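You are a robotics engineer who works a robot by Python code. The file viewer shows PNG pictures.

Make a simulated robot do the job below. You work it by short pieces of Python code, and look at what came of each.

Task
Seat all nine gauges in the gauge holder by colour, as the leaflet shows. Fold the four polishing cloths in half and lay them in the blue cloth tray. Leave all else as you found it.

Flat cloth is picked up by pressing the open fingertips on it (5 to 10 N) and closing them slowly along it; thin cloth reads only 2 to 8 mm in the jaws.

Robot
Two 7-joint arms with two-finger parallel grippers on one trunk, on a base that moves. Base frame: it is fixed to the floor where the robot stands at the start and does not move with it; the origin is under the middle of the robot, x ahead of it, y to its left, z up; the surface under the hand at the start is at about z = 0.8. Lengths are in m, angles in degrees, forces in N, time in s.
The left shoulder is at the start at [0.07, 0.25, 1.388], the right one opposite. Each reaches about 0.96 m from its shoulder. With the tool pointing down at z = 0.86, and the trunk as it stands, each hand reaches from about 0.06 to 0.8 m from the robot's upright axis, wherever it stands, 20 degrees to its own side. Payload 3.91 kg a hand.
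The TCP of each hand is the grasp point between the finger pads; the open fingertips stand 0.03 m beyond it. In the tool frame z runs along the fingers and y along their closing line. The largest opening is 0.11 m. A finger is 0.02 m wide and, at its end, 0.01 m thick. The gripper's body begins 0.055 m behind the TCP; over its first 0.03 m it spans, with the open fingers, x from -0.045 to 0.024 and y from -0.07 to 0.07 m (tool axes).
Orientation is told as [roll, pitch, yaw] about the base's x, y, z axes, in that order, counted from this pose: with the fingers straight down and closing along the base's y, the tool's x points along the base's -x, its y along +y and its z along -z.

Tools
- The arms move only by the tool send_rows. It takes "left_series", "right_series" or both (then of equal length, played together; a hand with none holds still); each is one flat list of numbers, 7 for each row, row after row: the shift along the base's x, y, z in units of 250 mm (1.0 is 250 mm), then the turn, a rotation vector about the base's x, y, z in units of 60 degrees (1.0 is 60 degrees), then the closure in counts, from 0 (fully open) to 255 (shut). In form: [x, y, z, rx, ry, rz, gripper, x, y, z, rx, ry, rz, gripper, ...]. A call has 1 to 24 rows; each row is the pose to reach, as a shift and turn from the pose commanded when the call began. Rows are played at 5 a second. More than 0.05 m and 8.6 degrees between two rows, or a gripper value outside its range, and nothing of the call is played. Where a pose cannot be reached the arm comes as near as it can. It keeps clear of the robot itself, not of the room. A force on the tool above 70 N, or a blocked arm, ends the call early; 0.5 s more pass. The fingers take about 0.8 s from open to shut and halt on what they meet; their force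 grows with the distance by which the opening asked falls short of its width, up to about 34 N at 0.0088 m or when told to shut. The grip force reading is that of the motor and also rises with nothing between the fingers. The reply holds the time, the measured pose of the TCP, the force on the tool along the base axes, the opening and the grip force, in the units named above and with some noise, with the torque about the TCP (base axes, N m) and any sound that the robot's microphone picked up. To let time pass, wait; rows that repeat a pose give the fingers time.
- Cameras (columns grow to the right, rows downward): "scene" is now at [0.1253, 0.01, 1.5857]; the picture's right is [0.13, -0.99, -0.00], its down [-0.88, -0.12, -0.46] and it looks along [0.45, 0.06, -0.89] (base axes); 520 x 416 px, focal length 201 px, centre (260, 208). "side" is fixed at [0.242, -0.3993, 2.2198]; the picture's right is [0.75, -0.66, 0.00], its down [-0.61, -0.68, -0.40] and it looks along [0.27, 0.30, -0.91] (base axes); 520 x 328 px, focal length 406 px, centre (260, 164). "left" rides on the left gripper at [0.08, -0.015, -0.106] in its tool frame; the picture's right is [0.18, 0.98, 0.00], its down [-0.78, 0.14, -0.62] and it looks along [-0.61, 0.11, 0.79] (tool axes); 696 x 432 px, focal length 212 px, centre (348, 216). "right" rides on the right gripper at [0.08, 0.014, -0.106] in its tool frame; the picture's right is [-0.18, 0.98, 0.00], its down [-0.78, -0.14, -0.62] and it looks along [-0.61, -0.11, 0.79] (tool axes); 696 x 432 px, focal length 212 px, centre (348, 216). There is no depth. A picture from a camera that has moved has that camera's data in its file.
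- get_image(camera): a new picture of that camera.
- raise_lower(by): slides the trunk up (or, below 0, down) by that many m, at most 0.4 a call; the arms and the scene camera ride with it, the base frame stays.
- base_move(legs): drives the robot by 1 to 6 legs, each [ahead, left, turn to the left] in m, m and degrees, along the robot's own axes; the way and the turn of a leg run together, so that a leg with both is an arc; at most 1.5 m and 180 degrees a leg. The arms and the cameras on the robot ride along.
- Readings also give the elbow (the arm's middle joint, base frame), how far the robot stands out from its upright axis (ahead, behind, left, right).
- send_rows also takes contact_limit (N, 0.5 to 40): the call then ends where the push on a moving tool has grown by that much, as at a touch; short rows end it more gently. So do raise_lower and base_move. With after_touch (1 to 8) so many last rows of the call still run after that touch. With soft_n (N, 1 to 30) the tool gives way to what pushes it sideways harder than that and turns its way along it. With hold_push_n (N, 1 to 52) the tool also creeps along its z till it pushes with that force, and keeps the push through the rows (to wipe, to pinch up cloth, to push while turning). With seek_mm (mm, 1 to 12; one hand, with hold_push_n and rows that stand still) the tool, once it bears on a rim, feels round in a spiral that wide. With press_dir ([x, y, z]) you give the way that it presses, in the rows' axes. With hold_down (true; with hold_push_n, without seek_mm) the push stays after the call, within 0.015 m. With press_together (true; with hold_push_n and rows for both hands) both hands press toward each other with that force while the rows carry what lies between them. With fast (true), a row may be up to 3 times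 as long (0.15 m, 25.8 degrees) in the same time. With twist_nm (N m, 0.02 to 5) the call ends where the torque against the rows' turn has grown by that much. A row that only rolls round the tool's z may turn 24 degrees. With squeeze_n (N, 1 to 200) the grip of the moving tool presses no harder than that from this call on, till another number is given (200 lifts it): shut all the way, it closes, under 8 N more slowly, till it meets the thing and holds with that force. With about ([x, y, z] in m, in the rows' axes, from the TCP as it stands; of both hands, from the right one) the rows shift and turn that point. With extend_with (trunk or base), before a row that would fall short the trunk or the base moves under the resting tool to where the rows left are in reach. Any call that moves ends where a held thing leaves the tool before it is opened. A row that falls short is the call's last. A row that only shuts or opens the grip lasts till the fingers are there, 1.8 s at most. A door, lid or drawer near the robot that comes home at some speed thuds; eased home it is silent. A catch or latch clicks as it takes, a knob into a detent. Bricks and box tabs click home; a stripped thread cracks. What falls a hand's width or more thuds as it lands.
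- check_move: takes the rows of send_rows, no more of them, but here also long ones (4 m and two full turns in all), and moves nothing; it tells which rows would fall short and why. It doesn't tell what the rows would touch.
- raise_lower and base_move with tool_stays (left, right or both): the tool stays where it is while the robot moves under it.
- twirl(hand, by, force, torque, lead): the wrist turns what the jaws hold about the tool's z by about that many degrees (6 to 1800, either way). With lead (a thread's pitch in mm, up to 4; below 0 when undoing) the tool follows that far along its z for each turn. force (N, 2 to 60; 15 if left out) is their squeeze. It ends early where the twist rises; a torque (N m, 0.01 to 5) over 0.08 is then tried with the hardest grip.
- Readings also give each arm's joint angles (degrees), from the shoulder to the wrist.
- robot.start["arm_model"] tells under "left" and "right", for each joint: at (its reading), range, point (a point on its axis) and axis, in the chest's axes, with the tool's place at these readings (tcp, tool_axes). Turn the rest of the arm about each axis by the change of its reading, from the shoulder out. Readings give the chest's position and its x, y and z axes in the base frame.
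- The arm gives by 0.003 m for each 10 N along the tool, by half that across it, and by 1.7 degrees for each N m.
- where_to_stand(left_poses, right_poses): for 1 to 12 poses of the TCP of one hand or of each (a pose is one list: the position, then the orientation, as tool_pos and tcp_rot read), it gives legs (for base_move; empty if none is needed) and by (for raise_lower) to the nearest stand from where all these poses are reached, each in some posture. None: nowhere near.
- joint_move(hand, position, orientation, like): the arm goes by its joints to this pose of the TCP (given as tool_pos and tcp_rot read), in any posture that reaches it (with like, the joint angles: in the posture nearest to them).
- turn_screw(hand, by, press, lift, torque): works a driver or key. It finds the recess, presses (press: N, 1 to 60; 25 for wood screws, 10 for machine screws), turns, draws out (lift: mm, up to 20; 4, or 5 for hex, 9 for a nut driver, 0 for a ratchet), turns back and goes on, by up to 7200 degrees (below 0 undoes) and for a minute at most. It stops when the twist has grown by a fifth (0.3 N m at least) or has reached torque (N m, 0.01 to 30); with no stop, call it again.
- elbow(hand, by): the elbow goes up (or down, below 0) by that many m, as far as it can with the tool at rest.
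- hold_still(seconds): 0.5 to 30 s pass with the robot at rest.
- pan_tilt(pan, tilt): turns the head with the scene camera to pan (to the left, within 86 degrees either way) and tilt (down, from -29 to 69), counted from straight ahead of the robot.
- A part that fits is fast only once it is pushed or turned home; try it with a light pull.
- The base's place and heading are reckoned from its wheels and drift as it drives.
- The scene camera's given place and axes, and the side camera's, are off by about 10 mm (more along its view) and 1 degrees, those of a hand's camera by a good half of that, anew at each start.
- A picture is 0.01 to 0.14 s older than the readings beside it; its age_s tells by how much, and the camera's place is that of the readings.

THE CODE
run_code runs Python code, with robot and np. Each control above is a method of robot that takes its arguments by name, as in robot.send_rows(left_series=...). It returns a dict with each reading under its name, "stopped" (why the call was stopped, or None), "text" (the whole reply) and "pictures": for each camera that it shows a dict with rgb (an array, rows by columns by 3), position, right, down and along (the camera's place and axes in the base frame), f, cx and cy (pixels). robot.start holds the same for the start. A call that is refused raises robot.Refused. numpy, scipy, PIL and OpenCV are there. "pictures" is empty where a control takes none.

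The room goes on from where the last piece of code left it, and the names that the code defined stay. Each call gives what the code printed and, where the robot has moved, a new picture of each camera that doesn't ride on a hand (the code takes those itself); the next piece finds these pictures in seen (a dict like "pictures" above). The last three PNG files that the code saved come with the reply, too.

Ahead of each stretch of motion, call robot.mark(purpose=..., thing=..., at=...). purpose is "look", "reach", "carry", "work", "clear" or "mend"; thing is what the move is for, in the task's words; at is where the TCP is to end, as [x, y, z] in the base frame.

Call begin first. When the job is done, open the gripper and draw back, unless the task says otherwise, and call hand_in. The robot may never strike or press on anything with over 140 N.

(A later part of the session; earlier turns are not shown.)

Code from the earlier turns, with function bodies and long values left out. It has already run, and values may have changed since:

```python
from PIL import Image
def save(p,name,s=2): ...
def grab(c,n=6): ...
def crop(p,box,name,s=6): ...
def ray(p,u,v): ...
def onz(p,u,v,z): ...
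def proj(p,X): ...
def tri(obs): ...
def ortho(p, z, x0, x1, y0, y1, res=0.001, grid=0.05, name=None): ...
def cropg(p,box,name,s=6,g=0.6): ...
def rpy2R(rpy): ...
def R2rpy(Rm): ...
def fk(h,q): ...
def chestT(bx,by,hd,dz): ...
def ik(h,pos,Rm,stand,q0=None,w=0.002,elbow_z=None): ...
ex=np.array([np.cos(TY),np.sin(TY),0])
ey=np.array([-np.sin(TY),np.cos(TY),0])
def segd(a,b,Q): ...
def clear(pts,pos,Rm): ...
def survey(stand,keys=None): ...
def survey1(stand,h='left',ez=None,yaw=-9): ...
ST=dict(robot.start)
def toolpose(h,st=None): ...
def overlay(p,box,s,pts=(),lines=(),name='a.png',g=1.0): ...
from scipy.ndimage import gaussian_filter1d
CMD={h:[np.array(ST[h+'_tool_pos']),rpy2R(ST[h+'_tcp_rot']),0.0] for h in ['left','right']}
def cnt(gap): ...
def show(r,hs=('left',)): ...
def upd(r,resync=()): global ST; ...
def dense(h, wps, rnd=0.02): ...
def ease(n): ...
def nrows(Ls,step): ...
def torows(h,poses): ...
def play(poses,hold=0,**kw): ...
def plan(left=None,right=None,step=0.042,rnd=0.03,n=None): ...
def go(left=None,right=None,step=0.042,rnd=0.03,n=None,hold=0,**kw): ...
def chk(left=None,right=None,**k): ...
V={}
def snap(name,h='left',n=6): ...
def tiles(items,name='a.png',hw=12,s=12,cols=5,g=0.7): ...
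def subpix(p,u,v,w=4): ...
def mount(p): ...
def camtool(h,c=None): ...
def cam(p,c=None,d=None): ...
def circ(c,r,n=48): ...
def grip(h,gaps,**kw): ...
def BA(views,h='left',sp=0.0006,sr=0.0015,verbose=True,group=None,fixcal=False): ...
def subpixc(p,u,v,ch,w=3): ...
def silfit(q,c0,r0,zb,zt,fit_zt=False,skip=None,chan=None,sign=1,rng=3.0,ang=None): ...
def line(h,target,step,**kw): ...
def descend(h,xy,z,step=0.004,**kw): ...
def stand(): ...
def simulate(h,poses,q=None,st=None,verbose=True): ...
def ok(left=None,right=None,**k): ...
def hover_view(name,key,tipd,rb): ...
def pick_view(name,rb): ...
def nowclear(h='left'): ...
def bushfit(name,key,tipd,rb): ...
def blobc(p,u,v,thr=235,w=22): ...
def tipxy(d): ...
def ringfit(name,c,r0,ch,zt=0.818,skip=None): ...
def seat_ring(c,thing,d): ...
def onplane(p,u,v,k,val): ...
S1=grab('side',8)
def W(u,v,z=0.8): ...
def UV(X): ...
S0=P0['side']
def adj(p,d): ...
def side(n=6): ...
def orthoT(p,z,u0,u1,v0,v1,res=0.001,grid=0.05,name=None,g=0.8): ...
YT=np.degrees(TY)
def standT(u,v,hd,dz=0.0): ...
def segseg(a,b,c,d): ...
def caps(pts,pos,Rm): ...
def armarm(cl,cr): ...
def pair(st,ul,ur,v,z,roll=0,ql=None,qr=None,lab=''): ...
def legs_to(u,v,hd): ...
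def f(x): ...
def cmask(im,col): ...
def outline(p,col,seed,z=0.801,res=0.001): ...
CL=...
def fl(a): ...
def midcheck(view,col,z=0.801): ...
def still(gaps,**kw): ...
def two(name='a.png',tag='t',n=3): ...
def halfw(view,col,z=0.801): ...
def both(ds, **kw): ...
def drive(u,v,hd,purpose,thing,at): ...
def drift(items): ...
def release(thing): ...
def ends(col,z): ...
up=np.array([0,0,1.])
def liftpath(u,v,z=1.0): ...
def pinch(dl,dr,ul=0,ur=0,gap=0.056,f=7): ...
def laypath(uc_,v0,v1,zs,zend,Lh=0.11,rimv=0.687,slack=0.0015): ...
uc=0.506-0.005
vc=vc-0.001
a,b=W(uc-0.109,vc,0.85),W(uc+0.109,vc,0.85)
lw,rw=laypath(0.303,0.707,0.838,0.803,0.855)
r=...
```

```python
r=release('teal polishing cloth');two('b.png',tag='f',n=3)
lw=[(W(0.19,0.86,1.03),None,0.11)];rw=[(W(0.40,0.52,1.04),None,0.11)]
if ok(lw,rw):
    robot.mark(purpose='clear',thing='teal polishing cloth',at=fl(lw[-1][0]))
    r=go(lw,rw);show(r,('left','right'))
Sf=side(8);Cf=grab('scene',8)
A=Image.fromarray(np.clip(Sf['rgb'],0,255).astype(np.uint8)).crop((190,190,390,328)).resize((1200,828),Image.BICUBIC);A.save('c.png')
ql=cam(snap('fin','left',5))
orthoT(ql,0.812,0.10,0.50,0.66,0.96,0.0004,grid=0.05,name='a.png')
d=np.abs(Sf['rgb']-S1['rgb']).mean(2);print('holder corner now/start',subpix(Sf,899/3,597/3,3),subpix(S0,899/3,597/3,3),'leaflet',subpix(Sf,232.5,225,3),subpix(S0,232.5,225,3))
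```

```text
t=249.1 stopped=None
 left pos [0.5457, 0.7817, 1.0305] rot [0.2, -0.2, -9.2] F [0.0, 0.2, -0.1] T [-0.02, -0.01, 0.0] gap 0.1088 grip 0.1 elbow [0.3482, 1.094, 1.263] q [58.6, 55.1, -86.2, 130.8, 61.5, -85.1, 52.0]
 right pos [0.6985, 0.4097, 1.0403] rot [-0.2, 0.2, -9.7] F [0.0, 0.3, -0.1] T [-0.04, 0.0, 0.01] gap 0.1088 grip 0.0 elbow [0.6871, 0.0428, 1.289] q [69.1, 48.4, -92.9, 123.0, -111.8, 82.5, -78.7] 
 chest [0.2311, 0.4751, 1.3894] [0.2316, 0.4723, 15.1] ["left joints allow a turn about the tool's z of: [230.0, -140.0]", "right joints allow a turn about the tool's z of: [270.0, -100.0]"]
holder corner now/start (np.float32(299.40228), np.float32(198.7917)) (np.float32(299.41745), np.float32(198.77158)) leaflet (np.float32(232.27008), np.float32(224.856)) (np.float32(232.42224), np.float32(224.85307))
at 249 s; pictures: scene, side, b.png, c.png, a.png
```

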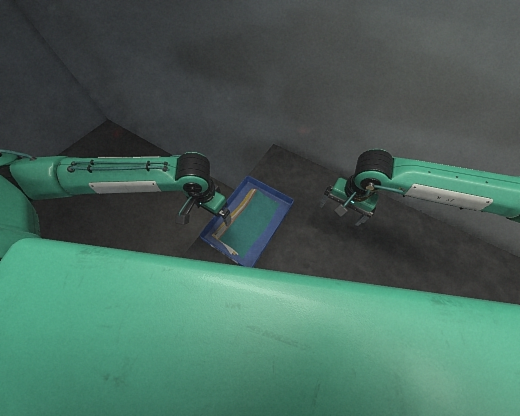

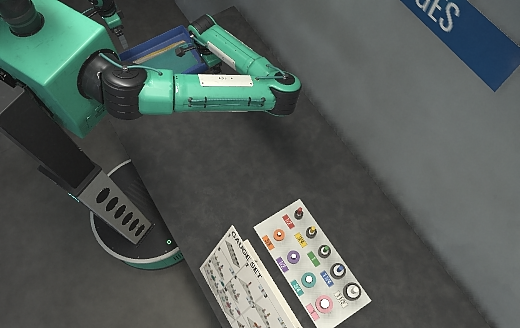

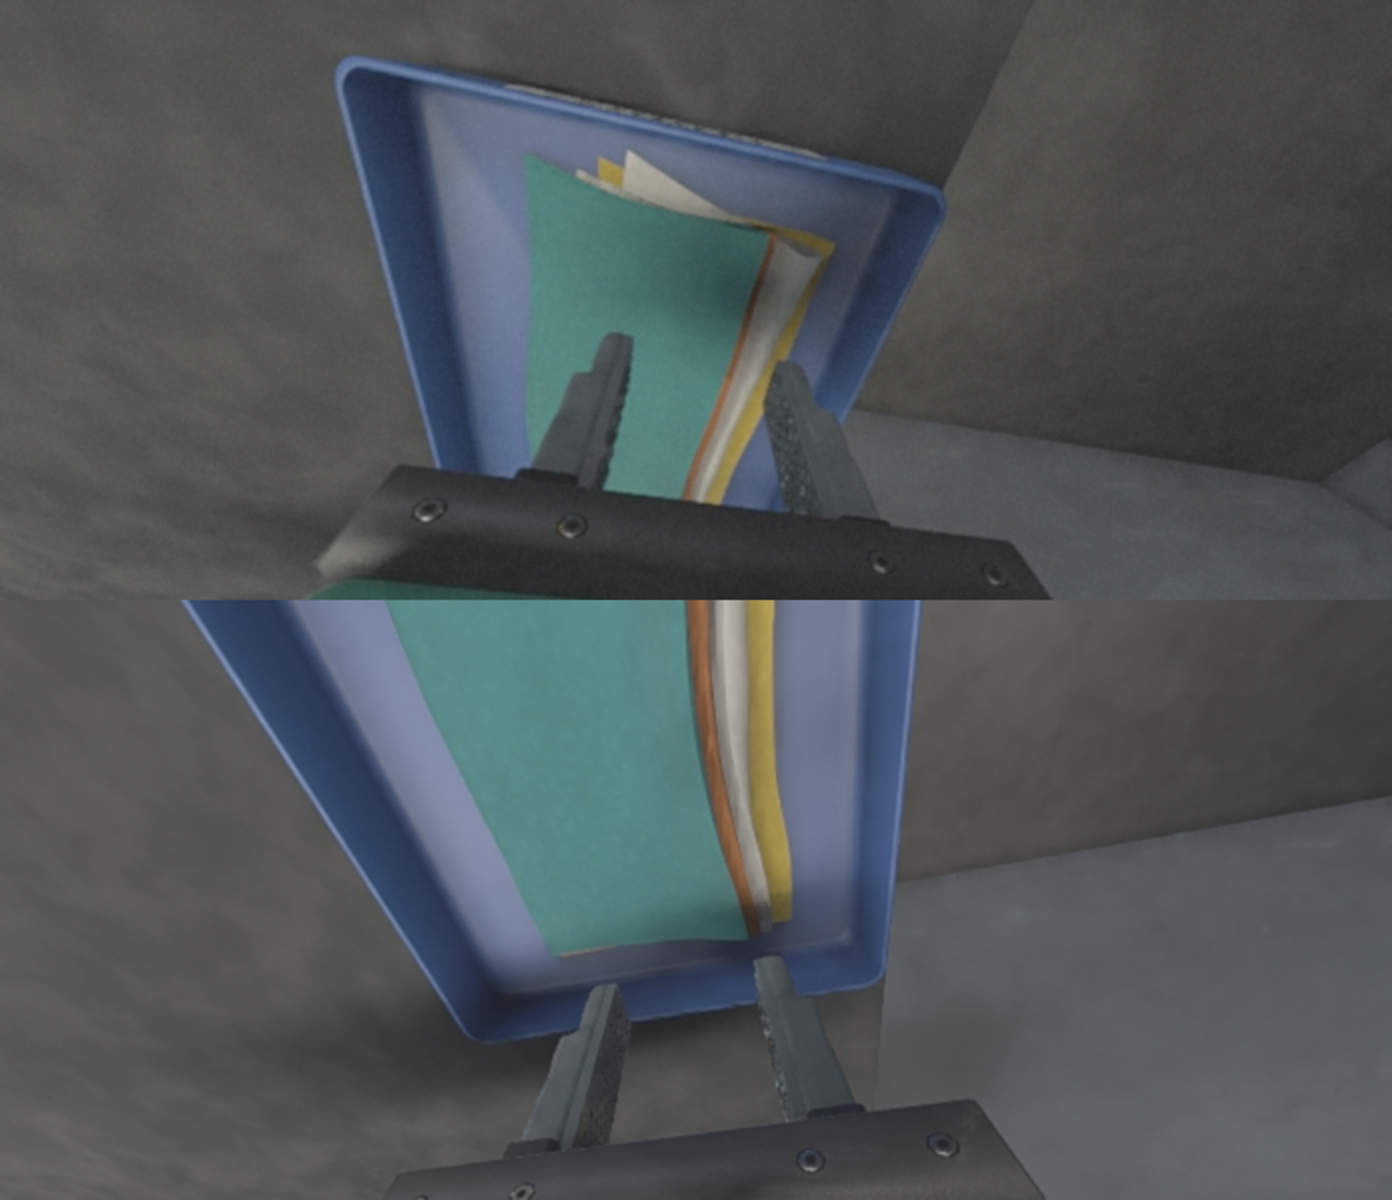

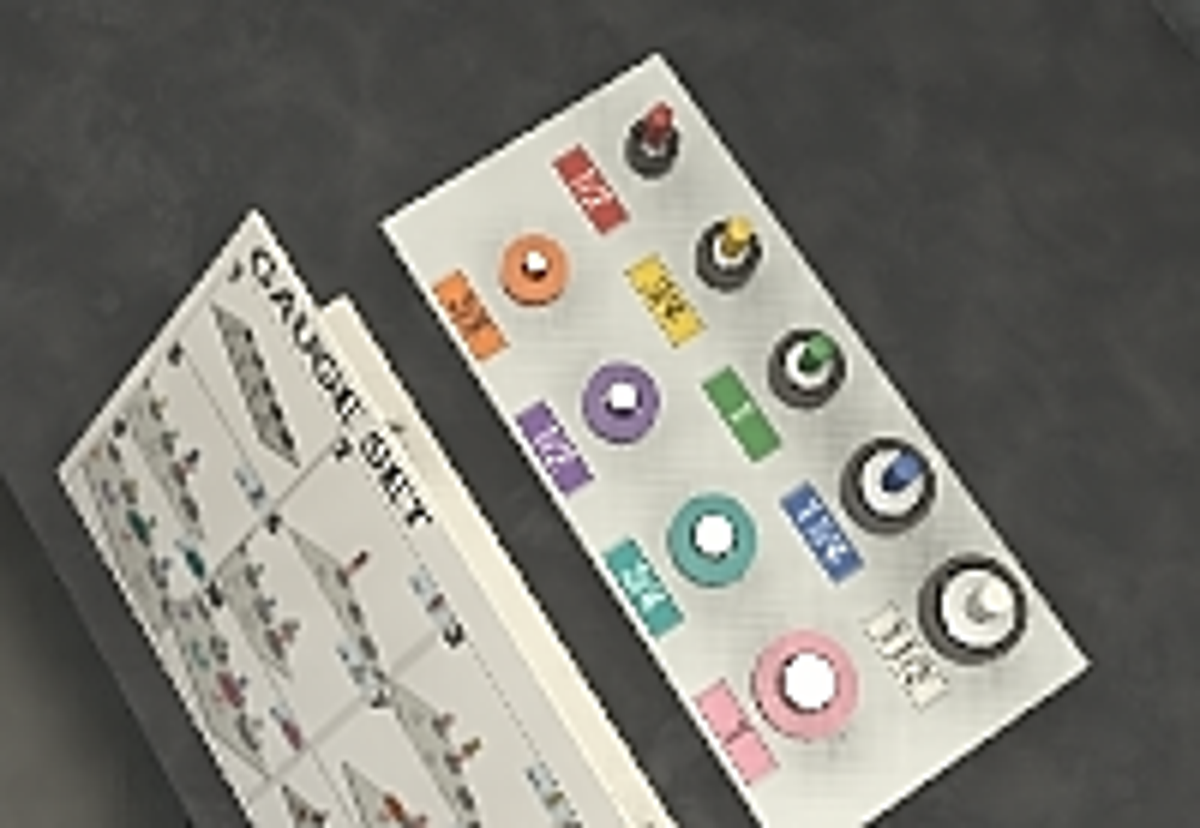

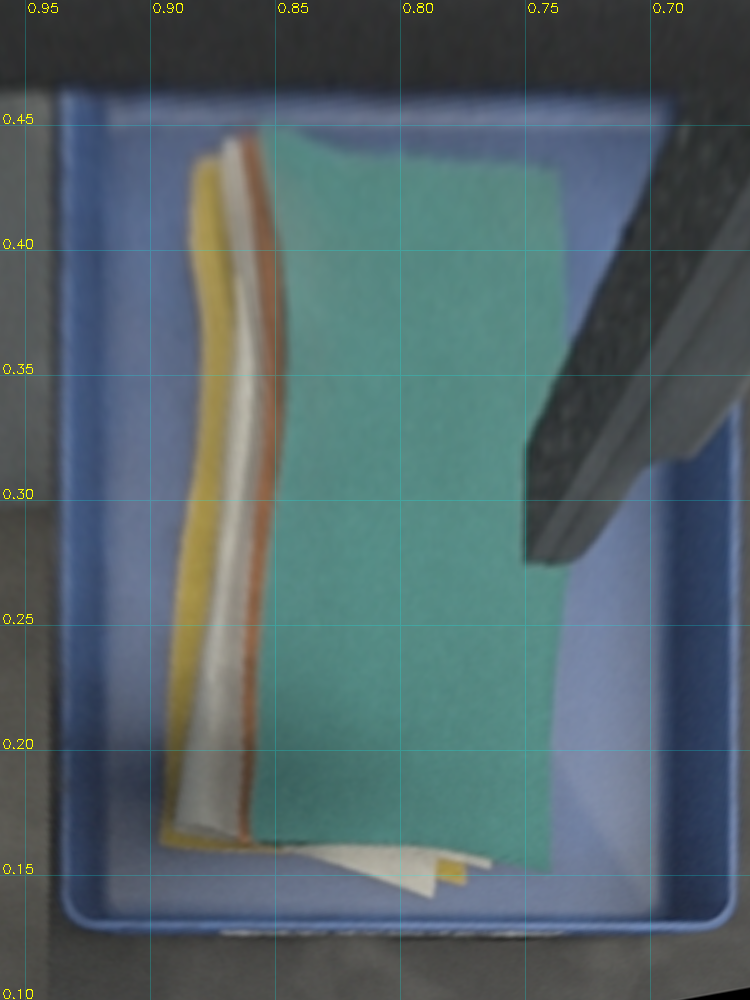

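Request:
hand_in()

```text
Handed in.
```

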